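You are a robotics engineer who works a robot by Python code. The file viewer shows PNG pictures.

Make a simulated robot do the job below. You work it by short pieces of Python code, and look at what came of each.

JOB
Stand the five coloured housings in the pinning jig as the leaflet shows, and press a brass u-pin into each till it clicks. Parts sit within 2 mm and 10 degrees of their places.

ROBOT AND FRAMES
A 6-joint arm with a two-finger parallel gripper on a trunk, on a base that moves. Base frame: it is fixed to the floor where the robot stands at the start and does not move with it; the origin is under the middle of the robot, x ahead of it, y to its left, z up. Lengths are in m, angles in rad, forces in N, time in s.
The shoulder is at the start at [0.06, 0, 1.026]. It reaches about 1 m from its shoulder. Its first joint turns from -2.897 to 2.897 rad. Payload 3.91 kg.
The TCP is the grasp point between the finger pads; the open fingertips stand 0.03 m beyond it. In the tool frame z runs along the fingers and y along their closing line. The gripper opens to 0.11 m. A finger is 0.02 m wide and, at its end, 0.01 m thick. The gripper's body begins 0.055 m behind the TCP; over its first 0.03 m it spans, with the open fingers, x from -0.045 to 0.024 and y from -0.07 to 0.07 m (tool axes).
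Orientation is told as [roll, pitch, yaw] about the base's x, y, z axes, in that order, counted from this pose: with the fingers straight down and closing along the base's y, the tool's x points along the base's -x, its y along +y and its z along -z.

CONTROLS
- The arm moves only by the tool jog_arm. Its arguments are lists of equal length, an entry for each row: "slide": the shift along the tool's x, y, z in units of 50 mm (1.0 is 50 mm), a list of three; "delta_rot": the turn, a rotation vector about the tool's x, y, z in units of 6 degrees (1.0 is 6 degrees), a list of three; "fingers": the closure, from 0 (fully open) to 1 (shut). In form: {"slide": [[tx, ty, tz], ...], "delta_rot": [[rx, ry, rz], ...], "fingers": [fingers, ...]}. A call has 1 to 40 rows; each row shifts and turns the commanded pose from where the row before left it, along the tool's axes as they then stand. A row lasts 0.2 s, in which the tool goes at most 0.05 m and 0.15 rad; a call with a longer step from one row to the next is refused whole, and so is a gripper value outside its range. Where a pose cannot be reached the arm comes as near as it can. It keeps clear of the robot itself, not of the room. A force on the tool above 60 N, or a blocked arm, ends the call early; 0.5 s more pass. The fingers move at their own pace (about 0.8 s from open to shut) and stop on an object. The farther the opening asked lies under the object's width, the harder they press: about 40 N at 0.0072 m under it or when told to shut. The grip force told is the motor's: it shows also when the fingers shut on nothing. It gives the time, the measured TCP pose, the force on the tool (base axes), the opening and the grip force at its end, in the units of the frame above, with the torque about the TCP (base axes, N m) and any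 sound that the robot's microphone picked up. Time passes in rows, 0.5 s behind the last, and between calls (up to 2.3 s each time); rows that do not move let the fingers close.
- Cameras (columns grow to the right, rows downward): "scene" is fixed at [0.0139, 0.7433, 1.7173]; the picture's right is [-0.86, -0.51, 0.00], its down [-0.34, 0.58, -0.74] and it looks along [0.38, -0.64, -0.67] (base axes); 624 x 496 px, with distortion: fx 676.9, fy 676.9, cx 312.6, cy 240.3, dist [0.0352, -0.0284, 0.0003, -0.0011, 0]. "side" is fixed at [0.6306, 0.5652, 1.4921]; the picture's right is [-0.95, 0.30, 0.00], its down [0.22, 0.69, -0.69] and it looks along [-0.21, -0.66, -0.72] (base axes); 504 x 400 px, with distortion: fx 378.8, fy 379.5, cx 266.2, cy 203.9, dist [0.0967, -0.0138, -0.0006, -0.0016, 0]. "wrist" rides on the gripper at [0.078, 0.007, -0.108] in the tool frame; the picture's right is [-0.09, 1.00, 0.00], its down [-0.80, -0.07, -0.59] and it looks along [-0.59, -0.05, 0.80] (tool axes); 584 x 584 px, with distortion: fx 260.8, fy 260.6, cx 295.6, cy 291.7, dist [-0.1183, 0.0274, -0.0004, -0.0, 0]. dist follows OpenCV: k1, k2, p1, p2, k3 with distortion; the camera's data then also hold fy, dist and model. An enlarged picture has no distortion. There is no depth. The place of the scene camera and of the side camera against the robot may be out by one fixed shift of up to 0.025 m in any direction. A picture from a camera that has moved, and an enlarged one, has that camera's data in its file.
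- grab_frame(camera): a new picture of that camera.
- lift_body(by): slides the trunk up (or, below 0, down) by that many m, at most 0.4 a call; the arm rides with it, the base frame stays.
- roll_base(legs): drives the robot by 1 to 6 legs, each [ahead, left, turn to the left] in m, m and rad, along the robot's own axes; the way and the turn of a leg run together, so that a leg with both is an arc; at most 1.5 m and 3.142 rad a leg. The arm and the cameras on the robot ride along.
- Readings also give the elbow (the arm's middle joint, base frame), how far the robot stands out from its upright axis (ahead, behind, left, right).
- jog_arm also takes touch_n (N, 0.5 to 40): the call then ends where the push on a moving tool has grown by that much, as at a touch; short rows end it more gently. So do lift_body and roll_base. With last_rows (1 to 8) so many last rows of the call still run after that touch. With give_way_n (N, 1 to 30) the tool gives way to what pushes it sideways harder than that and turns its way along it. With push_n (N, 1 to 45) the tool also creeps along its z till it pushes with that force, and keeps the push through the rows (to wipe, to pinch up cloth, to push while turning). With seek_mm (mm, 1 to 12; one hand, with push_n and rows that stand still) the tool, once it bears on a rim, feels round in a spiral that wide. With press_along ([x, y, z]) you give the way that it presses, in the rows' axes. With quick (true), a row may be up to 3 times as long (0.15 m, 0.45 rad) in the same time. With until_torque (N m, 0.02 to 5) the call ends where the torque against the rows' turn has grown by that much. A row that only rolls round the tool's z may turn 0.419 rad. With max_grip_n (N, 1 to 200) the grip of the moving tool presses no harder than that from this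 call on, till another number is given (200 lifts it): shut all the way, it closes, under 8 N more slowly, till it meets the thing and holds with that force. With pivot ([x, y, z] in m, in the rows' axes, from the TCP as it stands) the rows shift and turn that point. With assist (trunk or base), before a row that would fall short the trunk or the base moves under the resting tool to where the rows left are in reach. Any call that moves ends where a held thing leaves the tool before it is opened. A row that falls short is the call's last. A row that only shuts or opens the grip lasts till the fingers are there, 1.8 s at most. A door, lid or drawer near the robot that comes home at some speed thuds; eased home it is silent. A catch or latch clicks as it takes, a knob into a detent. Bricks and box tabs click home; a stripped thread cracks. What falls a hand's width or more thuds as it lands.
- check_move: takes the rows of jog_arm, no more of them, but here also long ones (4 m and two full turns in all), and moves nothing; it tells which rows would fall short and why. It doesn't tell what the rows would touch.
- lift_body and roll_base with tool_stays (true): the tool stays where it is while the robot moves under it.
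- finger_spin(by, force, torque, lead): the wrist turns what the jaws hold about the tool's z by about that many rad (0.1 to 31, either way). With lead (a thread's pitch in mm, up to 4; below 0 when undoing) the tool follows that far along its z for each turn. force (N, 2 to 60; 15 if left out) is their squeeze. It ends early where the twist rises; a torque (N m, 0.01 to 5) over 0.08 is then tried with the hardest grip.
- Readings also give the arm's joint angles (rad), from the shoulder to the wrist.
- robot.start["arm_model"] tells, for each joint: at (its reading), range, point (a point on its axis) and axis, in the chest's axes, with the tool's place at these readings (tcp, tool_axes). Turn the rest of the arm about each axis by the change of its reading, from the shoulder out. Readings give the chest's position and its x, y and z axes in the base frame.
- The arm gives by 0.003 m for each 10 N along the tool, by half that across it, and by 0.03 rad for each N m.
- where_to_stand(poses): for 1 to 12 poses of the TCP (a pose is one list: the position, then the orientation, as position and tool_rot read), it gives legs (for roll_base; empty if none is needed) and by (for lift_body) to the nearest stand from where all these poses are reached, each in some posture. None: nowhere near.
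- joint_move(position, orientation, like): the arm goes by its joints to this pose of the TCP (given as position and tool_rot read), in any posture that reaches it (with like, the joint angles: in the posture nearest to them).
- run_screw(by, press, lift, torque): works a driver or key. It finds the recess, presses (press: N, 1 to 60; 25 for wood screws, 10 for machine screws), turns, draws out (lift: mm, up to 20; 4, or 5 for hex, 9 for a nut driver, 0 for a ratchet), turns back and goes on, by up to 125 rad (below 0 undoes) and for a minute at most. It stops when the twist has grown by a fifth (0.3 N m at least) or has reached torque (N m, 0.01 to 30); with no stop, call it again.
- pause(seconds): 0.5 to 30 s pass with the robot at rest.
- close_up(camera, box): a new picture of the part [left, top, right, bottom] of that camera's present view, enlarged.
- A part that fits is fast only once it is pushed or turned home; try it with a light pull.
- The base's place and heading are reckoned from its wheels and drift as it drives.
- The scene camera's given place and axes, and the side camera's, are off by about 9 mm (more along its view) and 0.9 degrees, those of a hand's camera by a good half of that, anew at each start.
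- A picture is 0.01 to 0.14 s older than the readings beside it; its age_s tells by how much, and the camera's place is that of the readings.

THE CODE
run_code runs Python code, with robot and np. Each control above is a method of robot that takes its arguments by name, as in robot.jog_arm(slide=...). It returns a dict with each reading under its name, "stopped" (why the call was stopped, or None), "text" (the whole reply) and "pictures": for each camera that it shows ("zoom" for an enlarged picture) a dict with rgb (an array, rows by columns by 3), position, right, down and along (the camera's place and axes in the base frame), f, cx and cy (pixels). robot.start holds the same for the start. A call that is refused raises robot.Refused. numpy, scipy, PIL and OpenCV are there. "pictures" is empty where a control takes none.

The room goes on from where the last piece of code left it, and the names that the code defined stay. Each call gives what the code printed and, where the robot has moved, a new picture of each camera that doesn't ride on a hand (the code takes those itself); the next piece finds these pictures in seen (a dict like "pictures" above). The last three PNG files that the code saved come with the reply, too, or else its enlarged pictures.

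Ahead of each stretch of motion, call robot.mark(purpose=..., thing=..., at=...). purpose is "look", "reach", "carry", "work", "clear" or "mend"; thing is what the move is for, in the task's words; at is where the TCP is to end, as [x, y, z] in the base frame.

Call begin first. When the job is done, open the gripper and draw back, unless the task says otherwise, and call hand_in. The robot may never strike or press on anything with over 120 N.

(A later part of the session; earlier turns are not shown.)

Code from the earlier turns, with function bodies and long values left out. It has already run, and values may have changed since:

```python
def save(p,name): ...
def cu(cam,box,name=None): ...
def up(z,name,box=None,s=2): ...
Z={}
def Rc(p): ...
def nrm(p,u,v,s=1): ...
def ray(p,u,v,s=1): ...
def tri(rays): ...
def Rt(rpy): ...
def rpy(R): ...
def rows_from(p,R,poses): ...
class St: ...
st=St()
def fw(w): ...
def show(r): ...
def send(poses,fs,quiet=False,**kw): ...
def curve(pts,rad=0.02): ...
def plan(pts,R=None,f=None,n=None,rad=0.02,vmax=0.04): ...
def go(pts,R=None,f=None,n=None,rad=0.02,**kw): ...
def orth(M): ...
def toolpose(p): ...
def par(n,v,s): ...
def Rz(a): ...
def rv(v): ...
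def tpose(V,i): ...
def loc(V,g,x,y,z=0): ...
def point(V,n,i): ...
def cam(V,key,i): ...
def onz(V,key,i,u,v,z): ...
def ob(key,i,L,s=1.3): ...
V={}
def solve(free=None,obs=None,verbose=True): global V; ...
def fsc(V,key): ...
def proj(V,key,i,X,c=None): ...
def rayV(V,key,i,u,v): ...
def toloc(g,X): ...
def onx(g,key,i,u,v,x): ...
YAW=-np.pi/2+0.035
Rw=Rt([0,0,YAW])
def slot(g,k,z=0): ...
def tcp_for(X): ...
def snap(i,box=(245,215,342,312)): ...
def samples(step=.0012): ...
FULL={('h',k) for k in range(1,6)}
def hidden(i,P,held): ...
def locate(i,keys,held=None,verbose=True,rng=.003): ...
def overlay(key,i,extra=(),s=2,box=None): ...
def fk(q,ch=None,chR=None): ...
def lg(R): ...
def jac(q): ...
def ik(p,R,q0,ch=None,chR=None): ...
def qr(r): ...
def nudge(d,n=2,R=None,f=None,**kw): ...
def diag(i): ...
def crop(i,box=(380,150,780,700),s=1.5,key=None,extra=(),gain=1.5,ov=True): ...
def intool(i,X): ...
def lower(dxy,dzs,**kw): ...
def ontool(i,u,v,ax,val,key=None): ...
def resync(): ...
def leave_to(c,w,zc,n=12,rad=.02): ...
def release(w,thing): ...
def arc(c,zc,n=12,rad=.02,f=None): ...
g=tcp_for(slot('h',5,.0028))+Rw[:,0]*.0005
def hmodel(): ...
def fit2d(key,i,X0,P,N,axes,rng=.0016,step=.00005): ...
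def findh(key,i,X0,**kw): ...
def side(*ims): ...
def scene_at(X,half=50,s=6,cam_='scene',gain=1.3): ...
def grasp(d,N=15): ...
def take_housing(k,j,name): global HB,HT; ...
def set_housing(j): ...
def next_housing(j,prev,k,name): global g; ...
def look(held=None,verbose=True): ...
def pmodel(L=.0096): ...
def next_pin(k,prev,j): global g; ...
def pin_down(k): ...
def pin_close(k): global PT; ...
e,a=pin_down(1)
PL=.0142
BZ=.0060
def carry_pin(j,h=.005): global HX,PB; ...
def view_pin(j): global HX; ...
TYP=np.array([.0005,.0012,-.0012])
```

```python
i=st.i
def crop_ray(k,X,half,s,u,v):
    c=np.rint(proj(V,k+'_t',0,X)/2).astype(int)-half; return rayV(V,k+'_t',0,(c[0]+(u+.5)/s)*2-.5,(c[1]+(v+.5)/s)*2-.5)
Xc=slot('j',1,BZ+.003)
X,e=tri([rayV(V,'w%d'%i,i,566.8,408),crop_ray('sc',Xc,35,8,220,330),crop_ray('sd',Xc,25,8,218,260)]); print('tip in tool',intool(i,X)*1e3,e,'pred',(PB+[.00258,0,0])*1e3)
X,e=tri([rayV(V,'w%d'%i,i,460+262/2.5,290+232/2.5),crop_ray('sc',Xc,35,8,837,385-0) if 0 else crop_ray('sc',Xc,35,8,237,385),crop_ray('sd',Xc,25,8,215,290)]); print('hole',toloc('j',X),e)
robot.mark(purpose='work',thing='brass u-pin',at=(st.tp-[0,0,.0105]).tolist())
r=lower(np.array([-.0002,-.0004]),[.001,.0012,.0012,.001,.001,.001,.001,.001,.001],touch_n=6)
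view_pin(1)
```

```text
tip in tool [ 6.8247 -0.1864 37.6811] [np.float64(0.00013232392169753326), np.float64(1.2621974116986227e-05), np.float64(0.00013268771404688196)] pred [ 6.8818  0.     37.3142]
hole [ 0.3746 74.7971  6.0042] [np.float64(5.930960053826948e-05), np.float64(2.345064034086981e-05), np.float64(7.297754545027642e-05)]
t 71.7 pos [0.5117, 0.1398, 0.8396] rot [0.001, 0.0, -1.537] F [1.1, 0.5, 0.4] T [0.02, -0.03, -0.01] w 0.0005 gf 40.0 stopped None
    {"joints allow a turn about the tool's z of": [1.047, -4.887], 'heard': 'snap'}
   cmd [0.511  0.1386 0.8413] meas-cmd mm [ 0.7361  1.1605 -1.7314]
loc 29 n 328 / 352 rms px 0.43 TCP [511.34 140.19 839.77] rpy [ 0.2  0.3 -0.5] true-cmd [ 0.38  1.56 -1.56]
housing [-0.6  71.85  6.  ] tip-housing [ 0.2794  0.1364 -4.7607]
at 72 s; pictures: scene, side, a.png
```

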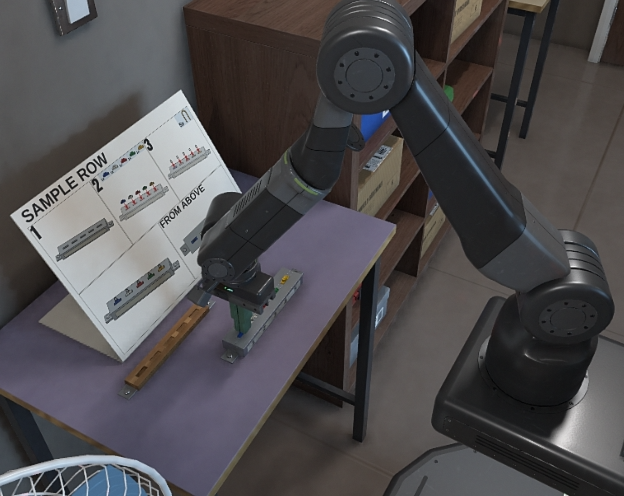

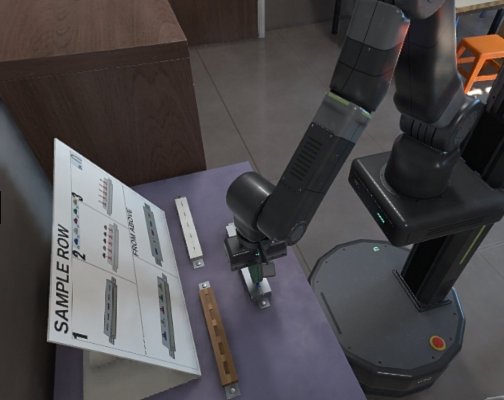

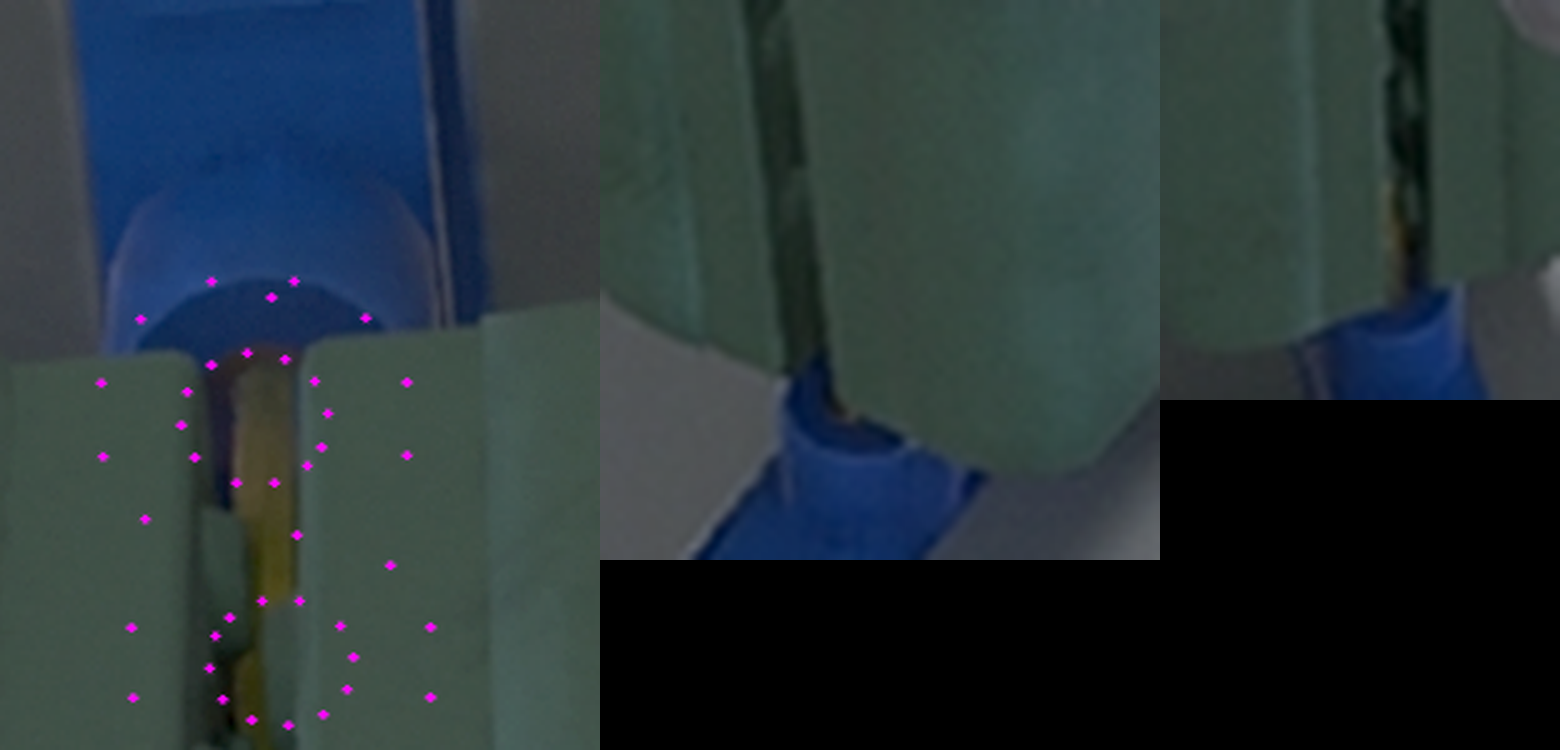

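```python
r=lower(np.array([0,0]),[.0008]*5,touch_n=7)
i=look('p'); print('tip-slot',(st.tp+st.tR@PB-slot('j',1,BZ))*1e3)
crop(i,(440,200,720,590),2,ov=False).save('a.png')
```

```text
t 73.2 pos [0.5119, 0.14, 0.8393] rot [-0.001, 0.0, -1.537] F [0.5, -0.3, 3.0] T [0.01, -0.02, -0.06] w 0.0005 gf 40.1 stopped stopped in row 5: the force on the tool changed by as much as was asked; the commanded pose now lies on the row's line, as far along as the tool got
    {"joints allow a turn about the tool's z of": [1.047, -4.887], 'stopped in row 5': "the force on the tool changed by as much as was asked; the commanded pose now lies on the row's line, as far along as the tool got"}
   cmd [0.511  0.1386 0.8373] meas-cmd mm [0.9361 1.3605 1.9686]
loc 30 n 330 / 351 rms px 0.44 TCP [511.59 140.36 839.42] rpy [-1.1  0.4 -0.2] true-cmd [0.62 1.72 2.09]
tip-slot [-0.1163  0.1335 -5.1076]
at 73 s; pictures: scene, side, a.png
```

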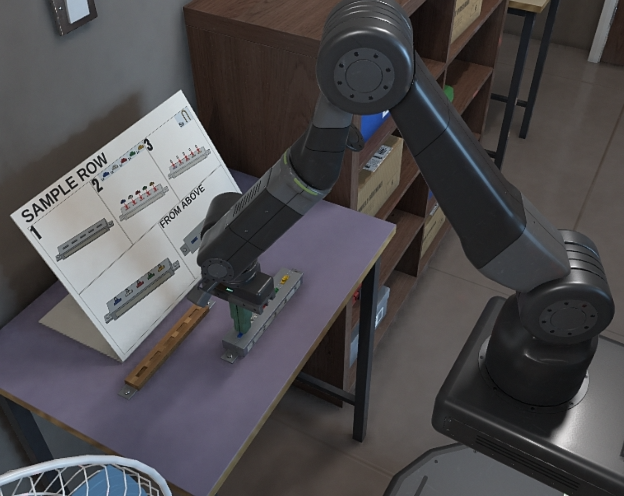

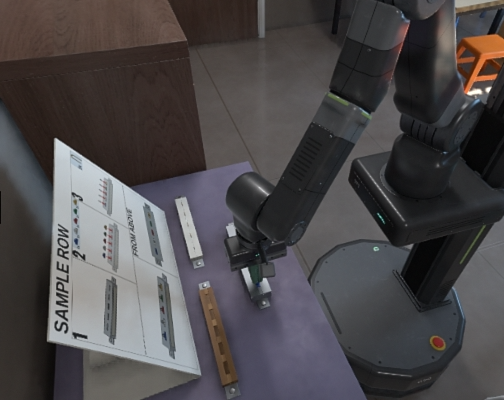

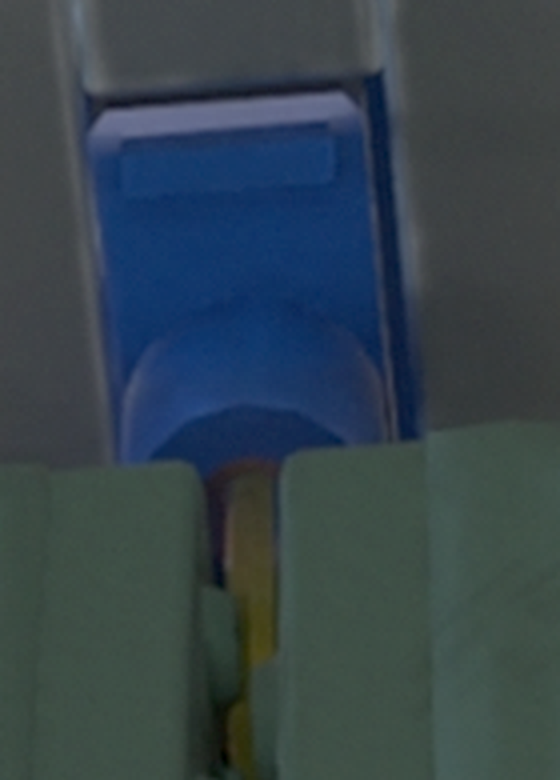

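```python
st.p[2]=st.tp[2]+.0016-.0009
def pull():
    i0=st.i; z0=st.tp[2]
    r=lower(np.zeros(2),[-.0012,-.0012],touch_n=6)
    i=look('p'); print('rose',(st.tp[2]-z0)*1e3)
    side(crop(i0,(440,200,720,500),1.6,ov=False),crop(i,(440,200,720,500),1.6,ov=False)).save('a.png')
pull()
```

```text
t 74.1 pos [0.5121, 0.1397, 0.8412] rot [-0.001, 0.0, -1.537] F [0.1, 0.3, 0.8] T [0.01, 0.0, -0.03] w 0.0005 gf 40.2 stopped None
    {"joints allow a turn about the tool's z of": [1.047, -4.887]}
   cmd [0.511  0.1386 0.8425] meas-cmd mm [ 1.1361  1.0605 -1.3222]
loc 31 n 333 / 353 rms px 0.45 TCP [511.69 140.49 841.38] rpy [-0.8 -1.4  0.1] true-cmd [ 0.73  1.85 -1.15]
rose 1.9530873666768755
at 74 s; pictures: scene, side, a.png
```

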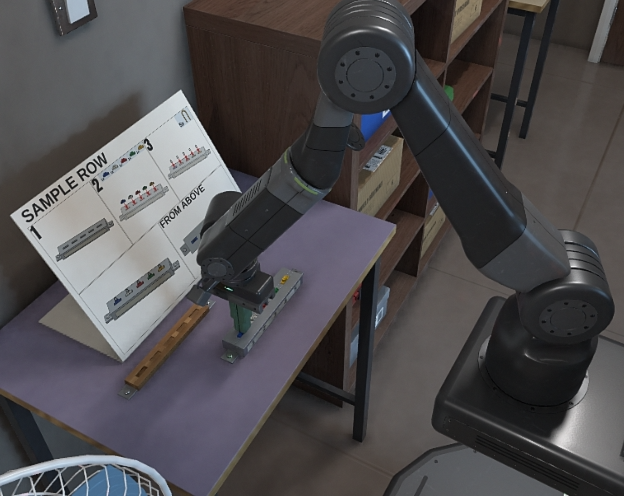

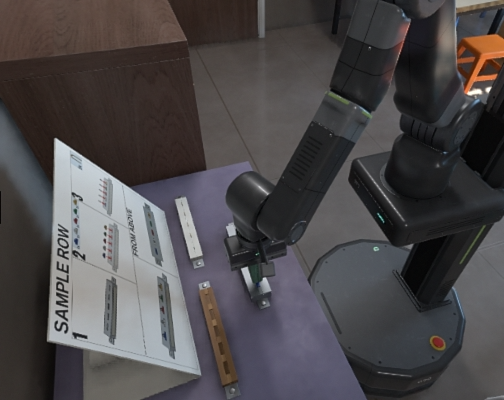

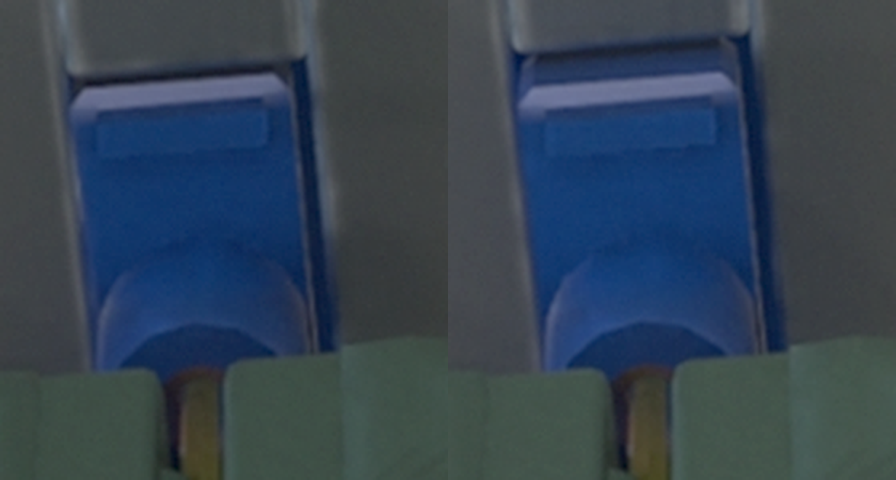

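```python
def reseat(): return lower(np.zeros(2),[.0014,.0012],touch_n=6)
reseat()
TYP=np.array([.0005,.0011,-.0015])
next_pin(2,'brass u-pin',1)
```

```text
t 74.7 pos [0.512, 0.1395, 0.8397] rot [-0.001, 0.0, -1.537] F [0.3, 0.6, 0.3] T [0.01, 0.01, 0.01] w 0.0005 gf 40.0 stopped None
    {"joints allow a turn about the tool's z of": [1.047, -4.887]}
   cmd [0.511  0.1386 0.8399] meas-cmd mm [ 1.0361  0.8605 -0.2222]
t 78.5 pos [0.6231, -0.0323, 0.829] rot [-0.002, 0.0, -1.538] F [-0.6, 0.8, -0.7] T [-0.03, 0.01, -0.02] w 0.0135 gf 0.1 stopped None
    {"joints allow a turn about the tool's z of": [1.396, -4.538]}
   cmd [ 0.6225 -0.0333  0.8315] meas-cmd mm [ 0.6373  0.9885 -2.5168]
loc 32 n 147 / 148 rms px 0.44 TCP [622.14 -32.05 829.64] rpy [-2.9 -0.9  0.3] true-cmd [-0.33  1.24 -1.88]
err [-0.8259  0.1421  2.6203]
at 79 s; pictures: scene, side, a.png
```

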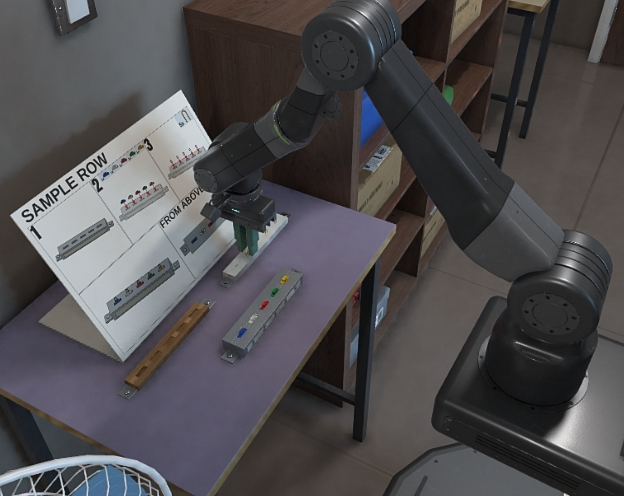

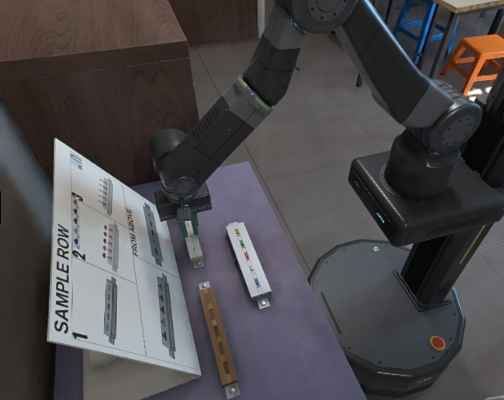

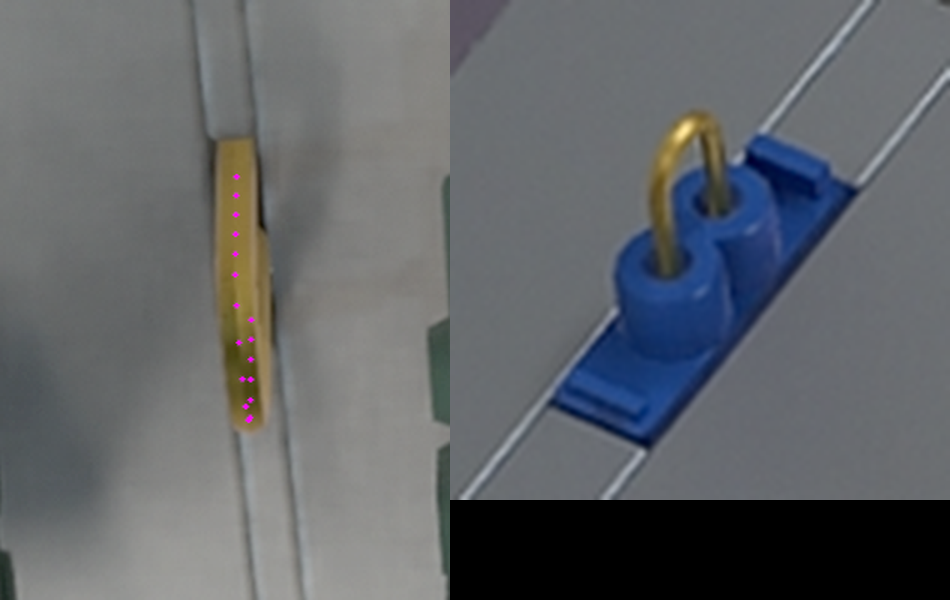

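```python
def fetch(k):
    global TYP
    e,a=pin_down(k)
    if abs(e[0]-.0001)<.0006 and abs(e[1])<.0015:
        side(a,pin_close(k)).save('b.png'); TYP=np.array([.0007,.0015,-.0016]); carry_pin(k,.004)
    else: a.save('a.png')
fetch(2)
```

```text
t 79.2 pos [0.6242, -0.0326, 0.8274] rot [-0.002, 0.0, -1.538] F [-0.7, -0.1, 0.3] T [0.01, 0.01, -0.05] w 0.0135 gf 0.2 stopped None
    {"joints allow a turn about the tool's z of": [1.396, -4.538]}
   cmd [ 0.6233 -0.0334  0.8289] meas-cmd mm [ 0.894   0.7738 -1.4965]
loc 33 n 150 / 150 rms px 0.40 TCP [623.71 -31.98 827.11] rpy [-4.5 -0.4 -0.1] true-cmd [ 0.4   1.39 -1.79]
err [0.7458 0.2047 0.0938]
at 79 s; pictures: scene, side, a.png
```

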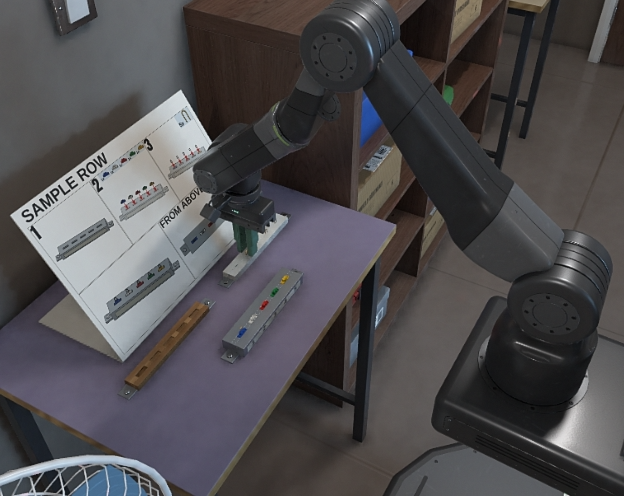

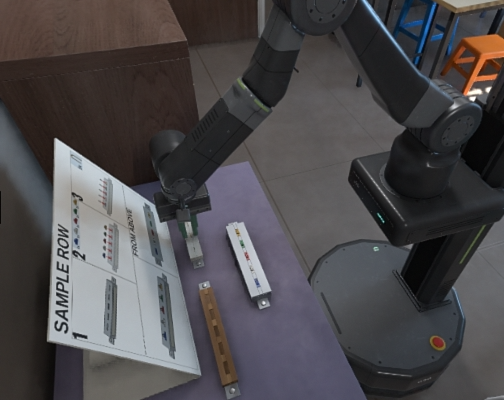

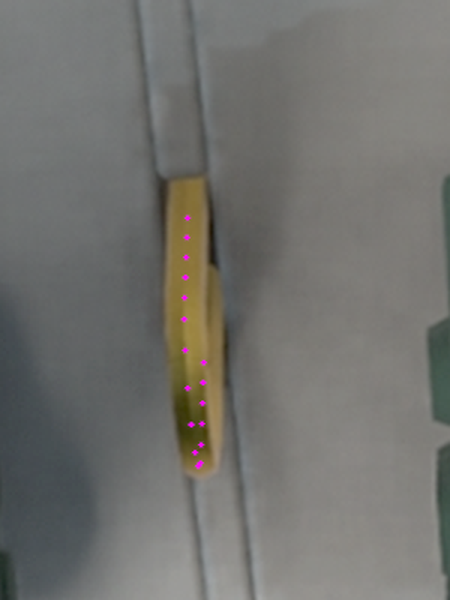

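```python
def pin_close(k,dx=0):
    global PT
    if abs(dx)>1e-5: q=st.p+[dx,0,0]; r=send([(q,st.R)]*2,[st.f,1.0],max_grip_n=200)
    else: r=send([(st.p,st.R)],[1.0],max_grip_n=200)
    i=look('p'); PT=intool(i,slot('p',k,.0096)); print('pin top in tool',PT*1e3)
    return crop(i,(430,300,730,700),1.0,ov=False)
pin_close(2,-.0004).save('b.png')
assert abs(PT[1])<.0006
TYP=np.array([.0007,.0015,-.0016]); carry_pin(2,.004)
```

```text
t 80.1 pos [0.6237, -0.0322, 0.8278] rot [-0.002, 0.0, -1.538] F [-0.2, 0.1, 0.7] T [-0.01, -0.01, 0.01] w 0.0008 gf 38.8 stopped None
    {"joints allow a turn about the tool's z of": [1.396, -4.538]}
   cmd [ 0.6229 -0.0334  0.8289] meas-cmd mm [ 0.794   1.1738 -1.0965]
loc 34 n 152 / 152 rms px 0.42 TCP [623.24 -31.6  827.41] rpy [-5.5 -0.4 -0. ] true-cmd [ 0.33  1.78 -1.48]
pin top in tool [ 3.9291 -0.1594 24.7952]
t 83.0 pos [0.5123, 0.1026, 0.8511] rot [-0.003, 0.0, -1.538] F [-0.5, 0.3, -0.1] T [0.02, -0.02, 0.04] w 0.0007 gf 38.6 stopped None
    {"joints allow a turn about the tool's z of": [1.047, -4.887]}
   cmd [0.5122 0.1031 0.8518] meas-cmd mm [ 0.0758 -0.5345 -0.7124]
loc 35 n 290 / 332 rms px 0.41 TCP [512.62 104.67 850.98] rpy [-4.4 -1.4  0.1] true-cmd [ 0.39  1.54 -0.83]
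housing [ 0.15 36.25  6.  ] tip-housing [-0.6184 -0.279   4.767 ]
at 83 s; pictures: scene, side, b.png, a.png
```

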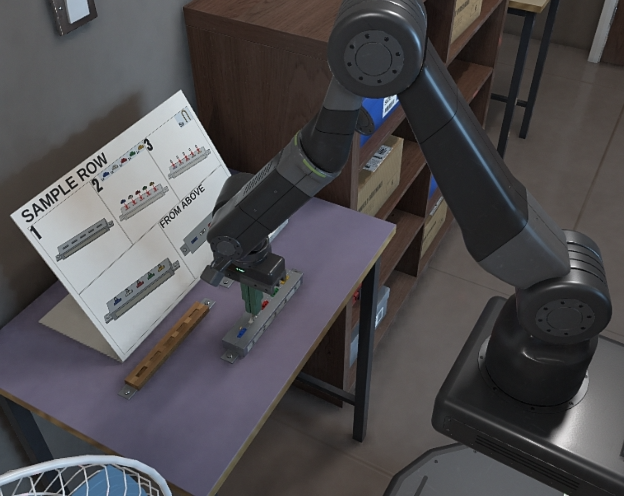

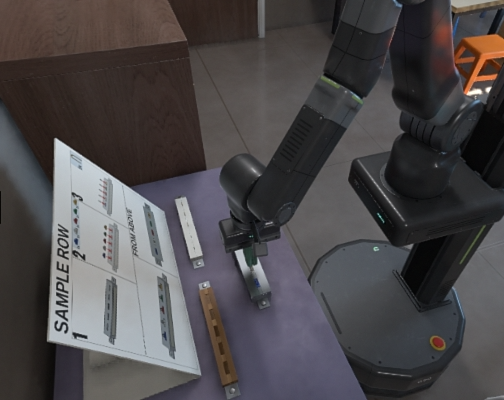

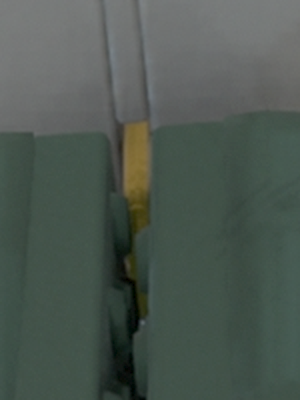

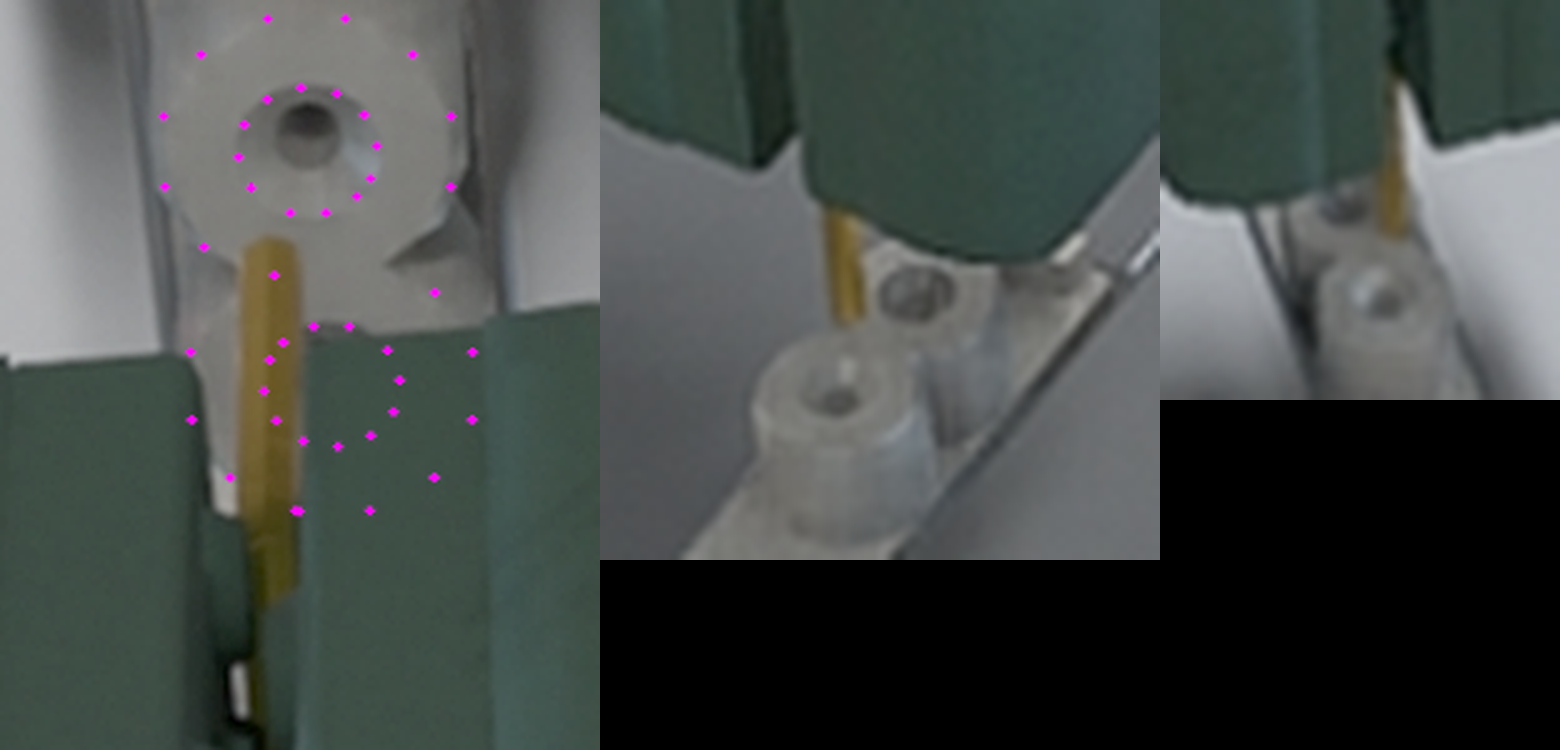

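```python
def press(j):
    e=st.tp+st.tR@PB-HX-[.0001,0,0]; D=e[2]+.0051+.0035
    robot.mark(purpose='work',thing='brass u-pin',at=(st.tp-e-[0,0,.0051]).tolist())
    n=int(np.ceil(D/.001)); r=lower(-e*[.7,.55,0],[D/n]*n,touch_n=7)
    i=look('p'); d=st.tp+st.tR@PB-slot('j',j,BZ); print('tip-slot',d*1e3)
    if r['stopped']: st.p[2]=st.tp[2]+.0007
    crop(i,(440,200,720,590),1.6,ov=False).save('a.png')
    return r,d
r,d=press(2)
if 'snap' in str(r.get('heard')) and d[2]<-.0044: pull()
```

```text
t 86.2 pos [0.5133, 0.1044, 0.8409] rot [-0.003, 0.0, -1.538] F [1.1, -0.7, 0.2] T [0.02, 0.0, 0.0] w 0.0007 gf 38.4 stopped stopped in row 13: the force on the tool changed by as much as was asked; the commanded pose now lies on the row's line, as far along as the tool got
    {"joints allow a turn about the tool's z of": [1.047, -4.887], 'heard': 'snap', 'stopped in row 13': "the force on the tool changed by as much as was asked; the commanded pose now lies on the row's line, as far along as the tool got"}
   cmd [0.5127 0.1033 0.8384] meas-cmd mm [0.5729 1.1121 2.4546]
loc 36 n 284 / 326 rms px 0.43 TCP [513.39 105.04 841.26] rpy [-3.4 -0.1  0.1] true-cmd [0.66 1.75 2.82]
tip-slot [ 0.3309  0.3989 -4.951 ]
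t 86.8 pos [0.5144, 0.1036, 0.8431] rot [-0.003, 0.0, -1.538] F [0.7, 0.1, 0.7] T [0.01, 0.0, -0.01] w 0.0007 gf 38.3 stopped None
    {"joints allow a turn about the tool's z of": [1.047, -4.887]}
   cmd [0.5127 0.1033 0.8444] meas-cmd mm [ 1.6729  0.3121 -1.2617]
loc 37 n 289 / 325 rms px 0.50 TCP [513.34 104.92 842.32] rpy [-1.9  0.3 -0. ] true-cmd [ 0.61  1.63 -2.04]
rose 1.0578147093348589
at 87 s; pictures: scene, side, a.png
```

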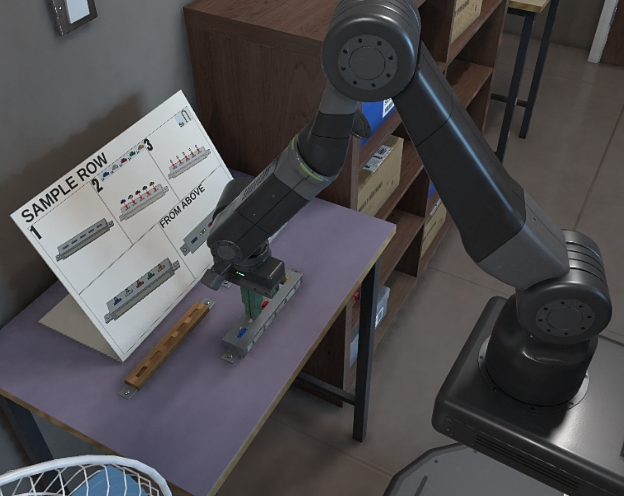

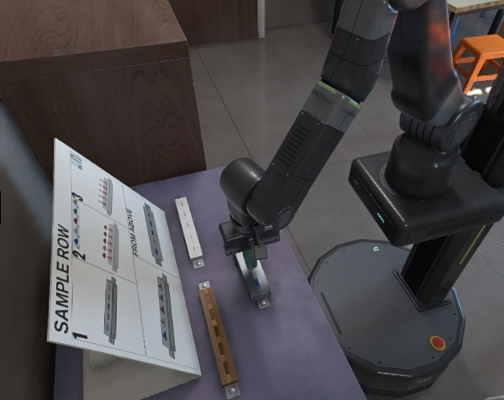

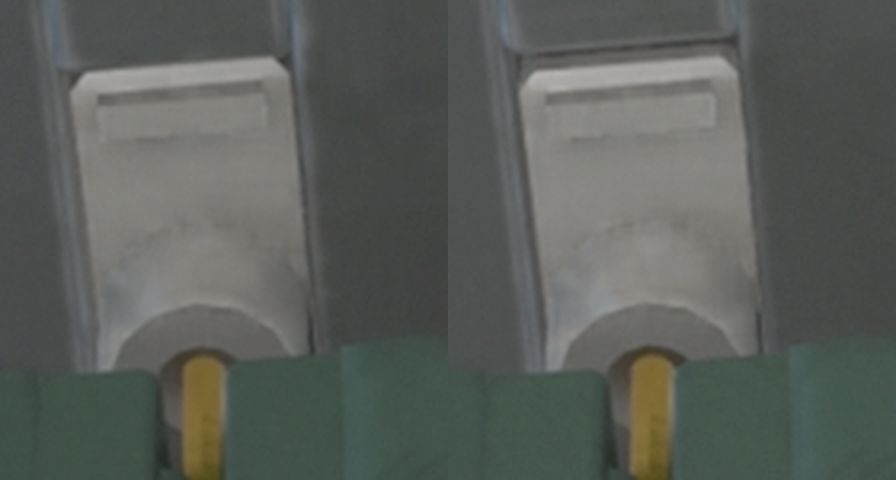

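```python
reseat()
TYP=np.array([.0003,.0013,-.0017]); Rcmd=Rt([.005,.003,YAW])
next_pin(3,'brass u-pin',2)
```

```text
t 87.5 pos [0.513, 0.1033, 0.841] rot [-0.002, 0.0, -1.538] F [1.0, -1.8, 0.6] T [0.0, -0.03, -0.02] w 0.0007 gf 38.8 stopped None
    {"joints allow a turn about the tool's z of": [1.047, -4.887]}
   cmd [0.5127 0.1033 0.8418] meas-cmd mm [ 0.2729  0.0121 -0.7617]
t 91.5 pos [0.626, -0.069, 0.8301] rot [0.004, 0.003, -1.537] F [-0.5, -0.8, -0.2] T [0.0, -0.04, -0.01] w 0.0133 gf 0.0 stopped None
    {"joints allow a turn about the tool's z of": [1.396, -4.538]}
   cmd [ 0.6239 -0.0695  0.8317] meas-cmd mm [ 2.0551  0.4656 -1.6168]
loc 38 n 102 / 106 rms px 0.25 TCP [624.95 -69.03 828.67] rpy [ 4.2  4.3 -0.1] true-cmd [ 1.01  0.43 -3.05]
err [ 0.7058 -0.8654  1.6549]
at 91 s; pictures: scene, side, a.png
```

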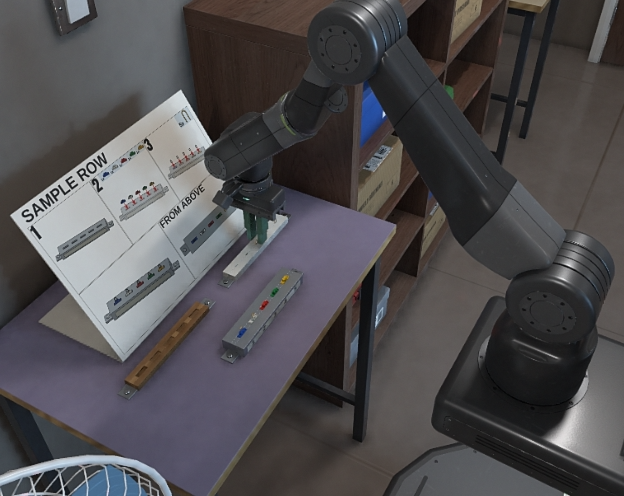

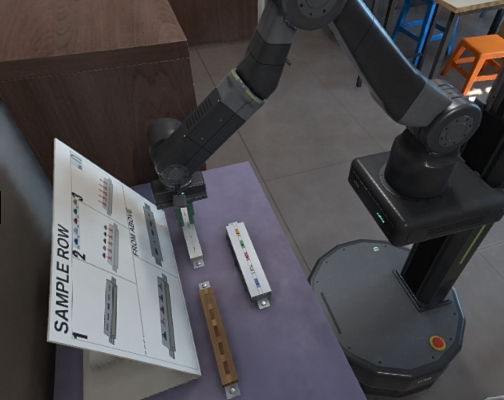

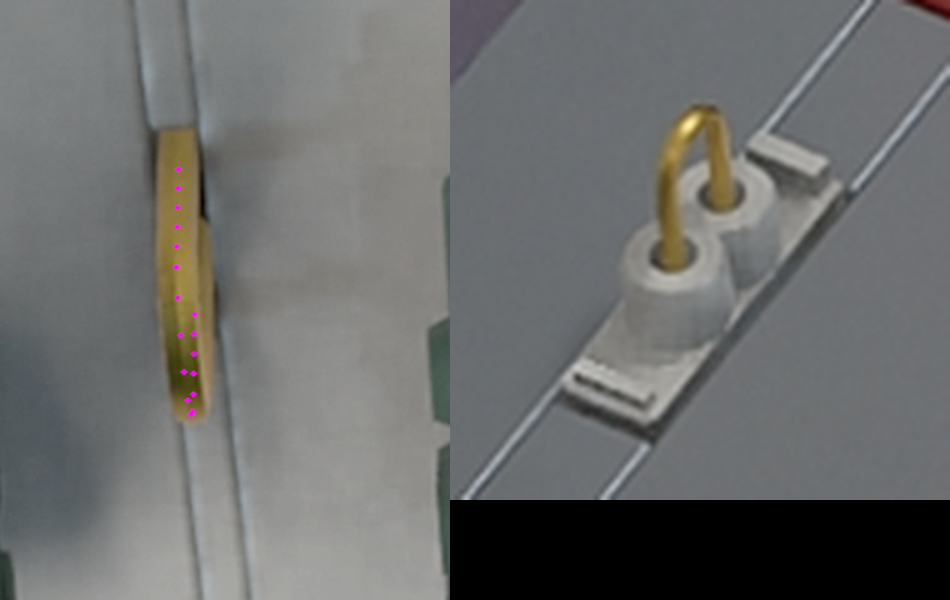

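```python
def hz3(j):
    rs=[]
    for k,c in (('sc','scene'),('sd','side')):
        scene_at(slot('j',j,.004),cam_=c); X,_=findh(k+'_t',0,slot('j',j,BZ)); o,_R=cam(V,k+'_t',0); d=X-o; rs.append((o,d/np.linalg.norm(d))); print('  ',k,toloc('j',X))
    X,e=tri(rs); print(j,toloc('j',X),np.round(np.array(e)*1e3,2))
for j in range(1,6): hz3(j)
side(scene_at(slot('j',1,.005),half=40,s=8),scene_at(slot('j',2,.005),half=40,s=8)).save('a.png')
side(*[scene_at(slot('j',j,.005),half=32,s=7,cam_='side') for j in (1,2,3)]).save('b.png')
```

```text
sc [ 0.   72.15  6.  ]
   sd [ 0.05 72.    6.  ]
1 [ 0.0483 72.0314  5.9334] [0.06 0.06]
   sc [ 0.15 35.75  6.  ]
   sd [ 0.35 35.55  6.  ]
2 [ 0.3124 35.4639  5.7303] [0.08 0.08]
   sc [-0.45  0.05  6.  ]
   sd [-0.45 -0.05  6.  ]
3 [-0.4426  0.0042  6.0063] [0.04 0.04]
   sc [  0.15 -35.55   6.  ]
   sd [ -0.15 -35.85   6.  ]
4 [ -0.0497 -35.3573   6.4417] [0.12 0.12]
   sc [  0.05 -71.8    6.  ]
   sd [ -0.1  -72.05   6.  ]
5 [ -0.0432 -71.733    6.2333] [0.1 0.1]
at 91 s; pictures: a.png, b.png
```

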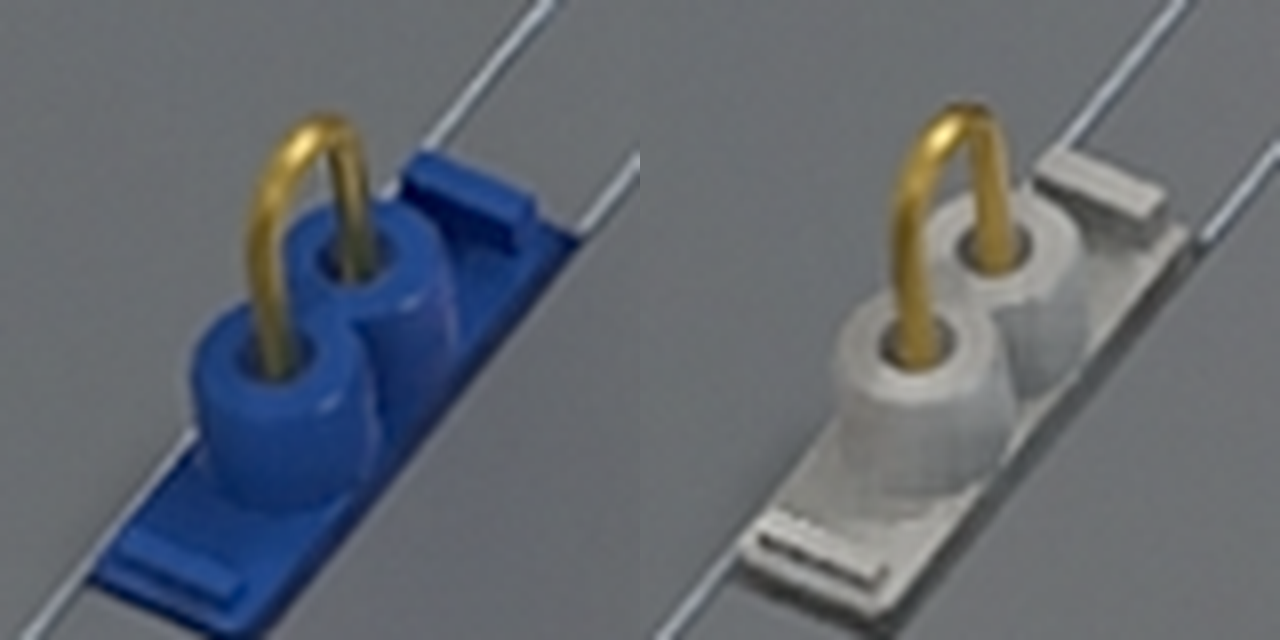

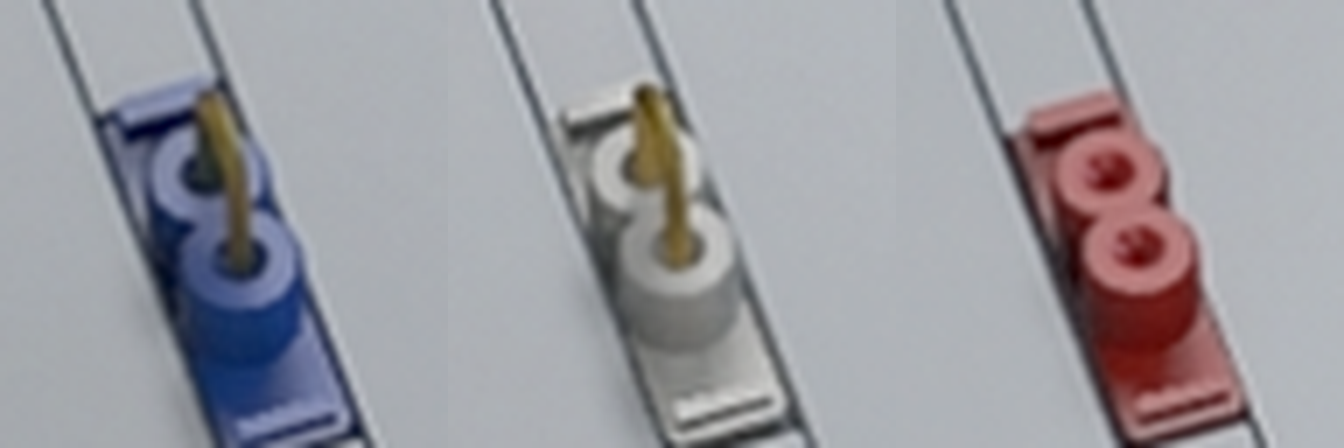

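```python
def pin_down(k):
    r=nudge((g-st.tp+[.0001,0,0])*[.65,.5,1],n=2)
    i=look(); e=st.tp-g; print('err',e*1e3)
    return e,crop(i,(430,300,730,700),1.0,extra=(slot('p',k)+pmodel()@Rz(.0353).T)[::2])
def fetch(k):
    global TYP
    e,a=pin_down(k)
    if abs(e[0]-.0001)<.0011 and abs(e[1])<.0015:
        dx=-(e[0]-.0001)*.6 if abs(e[0]-.0001)>.0005 else 0
        side(a,pin_close(k,dx)).save('b.png'); assert abs(PT[1])<.0007
        TYP=np.array([.0006,.0015,-.0014]); carry_pin(k,.004)
    else: a.save('a.png')
fetch(3)
```

```text
t 92.0 pos [0.6245, -0.0692, 0.8285] rot [0.004, 0.003, -1.537] F [0.4, 0.4, 0.4] T [0.01, 0.0, -0.05] w 0.0133 gf 0.1 stopped None
    {"joints allow a turn about the tool's z of": [1.396, -4.538]}
   cmd [ 0.6236 -0.069   0.8301] meas-cmd mm [ 0.9489 -0.1671 -1.5618]
loc 39 n 106 / 109 rms px 0.27 TCP [624.32 -68.87 827.91] rpy [3.9 3.3 0.1] true-cmd [ 0.77  0.16 -2.16]
err [ 0.0762 -0.7072  0.8888]
t 92.8 pos [0.6251, -0.0683, 0.8295] rot [0.003, 0.003, -1.537] F [-0.4, 0.6, -0.5] T [-0.02, -0.01, 0.02] w 0.0003 gf 38.3 stopped None
    {'mean force': [-0.14, 0.1, 0.07], "joints allow a turn about the tool's z of": [1.396, -4.538]}
   cmd [ 0.6236 -0.069   0.8301] meas-cmd mm [ 1.5489  0.7329 -0.5618]
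loc 40 n 106 / 111 rms px 0.22 TCP [624.55 -68.08 828.03] rpy [2.5 5.  0. ] true-cmd [ 1.    0.96 -2.03]
pin top in tool [ 4.2945 -0.3677 25.433 ]
t 95.9 pos [0.5134, 0.0683, 0.8513] rot [0.003, 0.001, -1.537] F [0.3, 0.4, -0.8] T [0.02, 0.0, -0.01] w 0.0002 gf 38.1 stopped None
    {"joints allow a turn about the tool's z of": [1.047, -4.712]}
   cmd [0.5136 0.0668 0.8523] meas-cmd mm [-0.2104  1.5082 -0.9502]
loc 41 n 225 / 262 rms px 0.57 TCP [513.22  68.47 851.42] rpy [ 2.4  4.2 -0.8] true-cmd [-0.39  1.68 -0.83]
housing [-0.25 -0.2   6.  ] tip-housing [-0.6572  0.5526  4.5861]
at 96 s; pictures: scene, side, b.png, a.png
```

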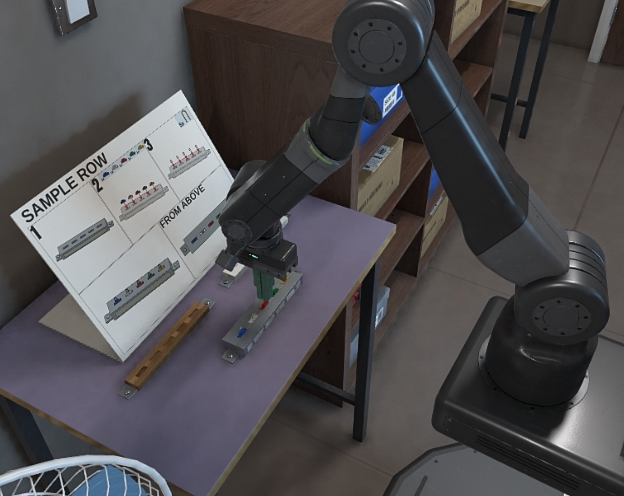

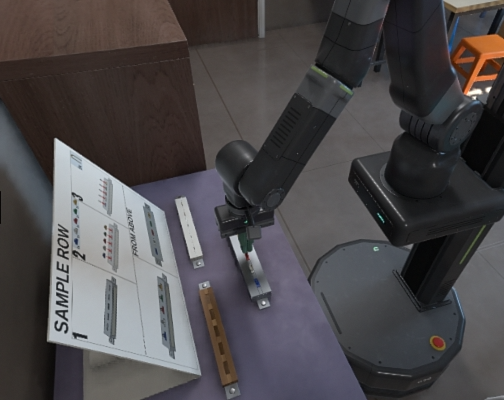

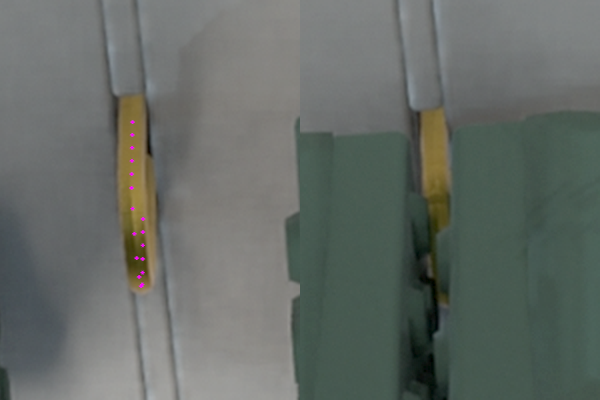

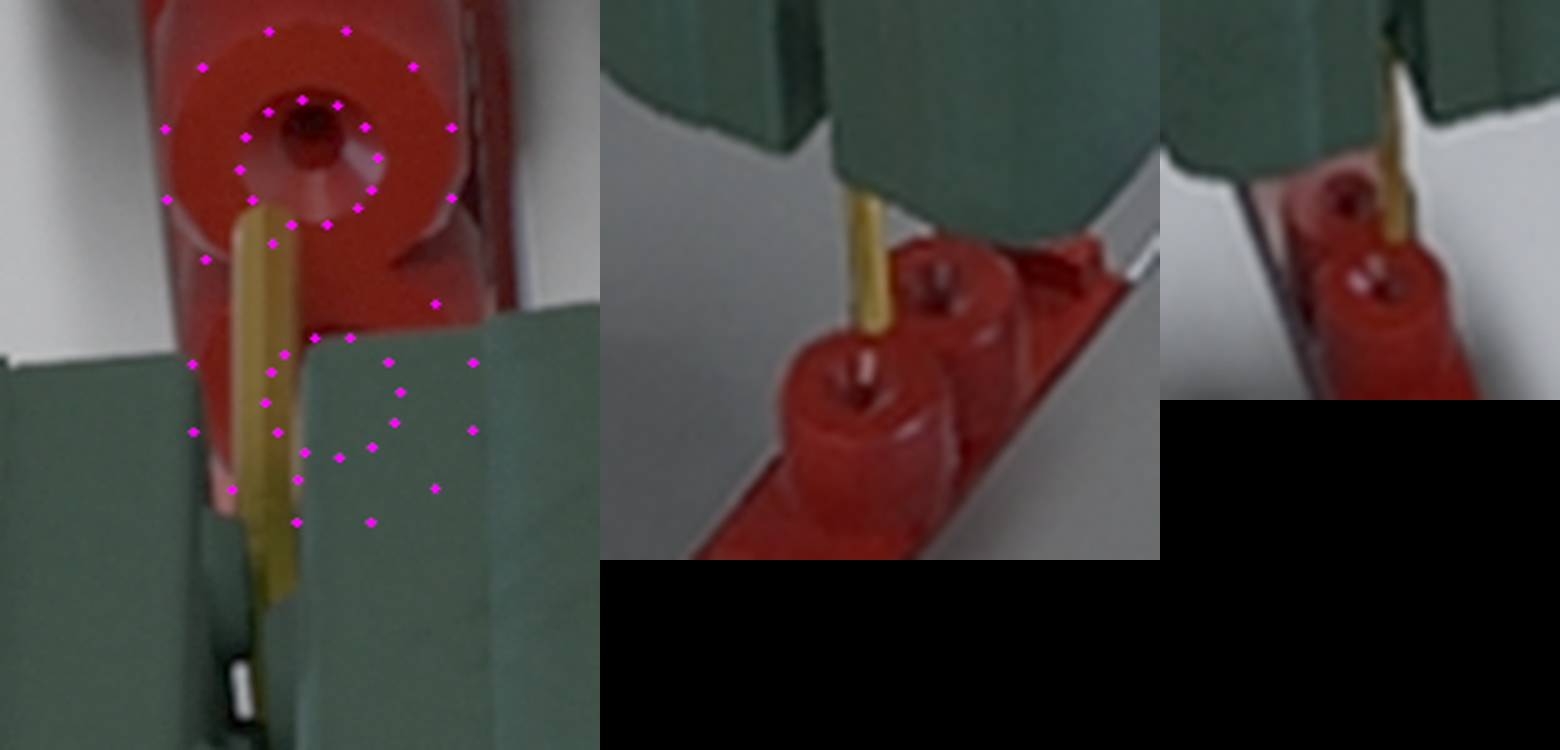

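```python
HX=HX+[.0002,.0001,0]
r,d=press(3)
if 'snap' in str(r.get('heard')) and d[2]<-.0044: pull()
```

```text
t 99.3 pos [0.5152, 0.0683, 0.8427] rot [0.004, 0.003, -1.537] F [0.4, 0.1, 1.4] T [0.05, -0.03, -0.04] w 0.0002 gf 38.1 stopped stopped in row 14: the force on the tool changed by as much as was asked; the commanded pose now lies on the row's line, as far along as the tool got
    {"joints allow a turn about the tool's z of": [1.047, -4.712], 'heard': 'snap', 'stopped in row 14': "the force on the tool changed by as much as was asked; the commanded pose now lies on the row's line, as far along as the tool got"}
   cmd [0.5143 0.0665 0.8391] meas-cmd mm [0.9196 1.7571 3.6359]
loc 42 n 219 / 255 rms px 0.62 TCP [514.45  67.93 842.26] rpy [ 2.5  4.6 -0.7] true-cmd [0.17 1.38 3.19]
tip-slot [ 0.3417 -0.1793 -4.5716]
t 100.0 pos [0.5156, 0.067, 0.8442] rot [0.003, 0.003, -1.537] F [0.1, 0.5, -0.7] T [0.03, -0.05, 0.01] w 0.0002 gf 38.3 stopped None
    {"joints allow a turn about the tool's z of": [1.047, -4.712]}
   cmd [0.5143 0.0665 0.8454] meas-cmd mm [ 1.3196  0.4571 -1.1584]
loc 43 n 207 / 254 rms px 0.40 TCP [514.39  67.86 843.84] rpy [ 1.8  4.  -0.9] true-cmd [ 0.11  1.32 -1.52]
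rose 1.5827911763569569
at 100 s; pictures: scene, side, a.png
```

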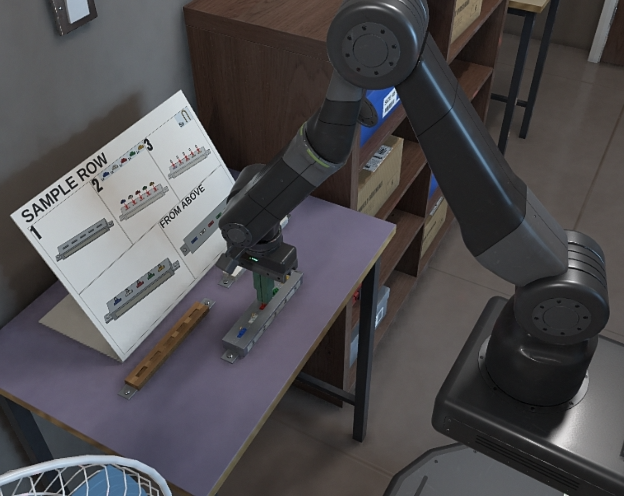

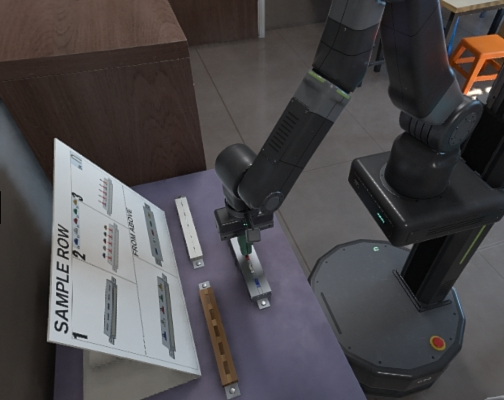

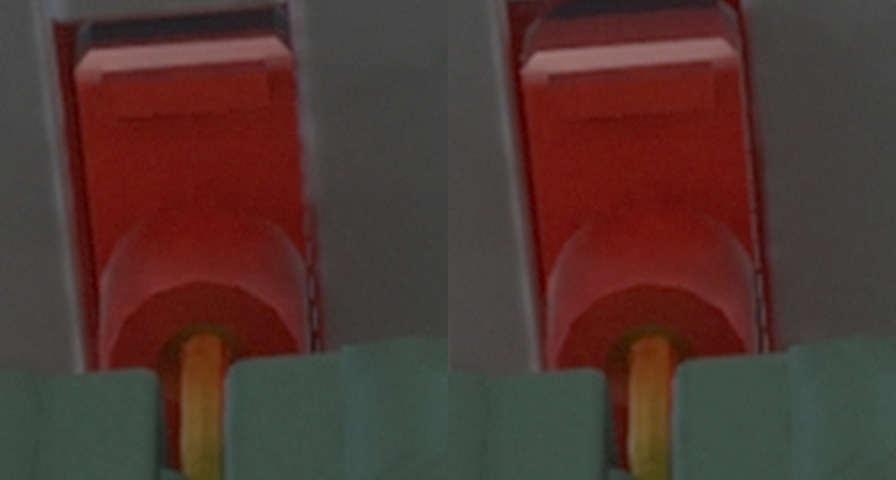

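```python
reseat()
TYP=np.array([.0005,.0008,-.0020]); Rcmd=Rt([.003,.001,YAW])
next_pin(4,'brass u-pin',3)
```

```text
t 100.7 pos [0.5148, 0.0679, 0.8421] rot [0.004, 0.003, -1.537] F [0.1, 0.5, 0.8] T [0.03, 0.01, 0.0] w 0.0002 gf 38.2 stopped None
    {"joints allow a turn about the tool's z of": [1.047, -4.712]}
   cmd [0.5143 0.0665 0.8428] meas-cmd mm [ 0.5196  1.3571 -0.6584]
t 105.1 pos [0.6257, -0.1044, 0.8318] rot [0.002, -0.002, -1.533] F [0.3, -0.5, 0.2] T [0.05, -0.01, 0.02] w 0.0134 gf 0.1 stopped None
    {"joints allow a turn about the tool's z of": [1.396, -4.363]}
   cmd [ 0.625  -0.1049  0.832 ] meas-cmd mm [ 0.6729  0.5428 -0.2168]
loc 44 n 76 / 76 rms px 0.16 TCP [ 625.6  -103.46  830.56] rpy [ 2.8 -0.6  0.8] true-cmd [ 0.58  1.48 -1.45]
err [0.077  0.6837 3.5469]
at 105 s; pictures: scene, side, a.png
```

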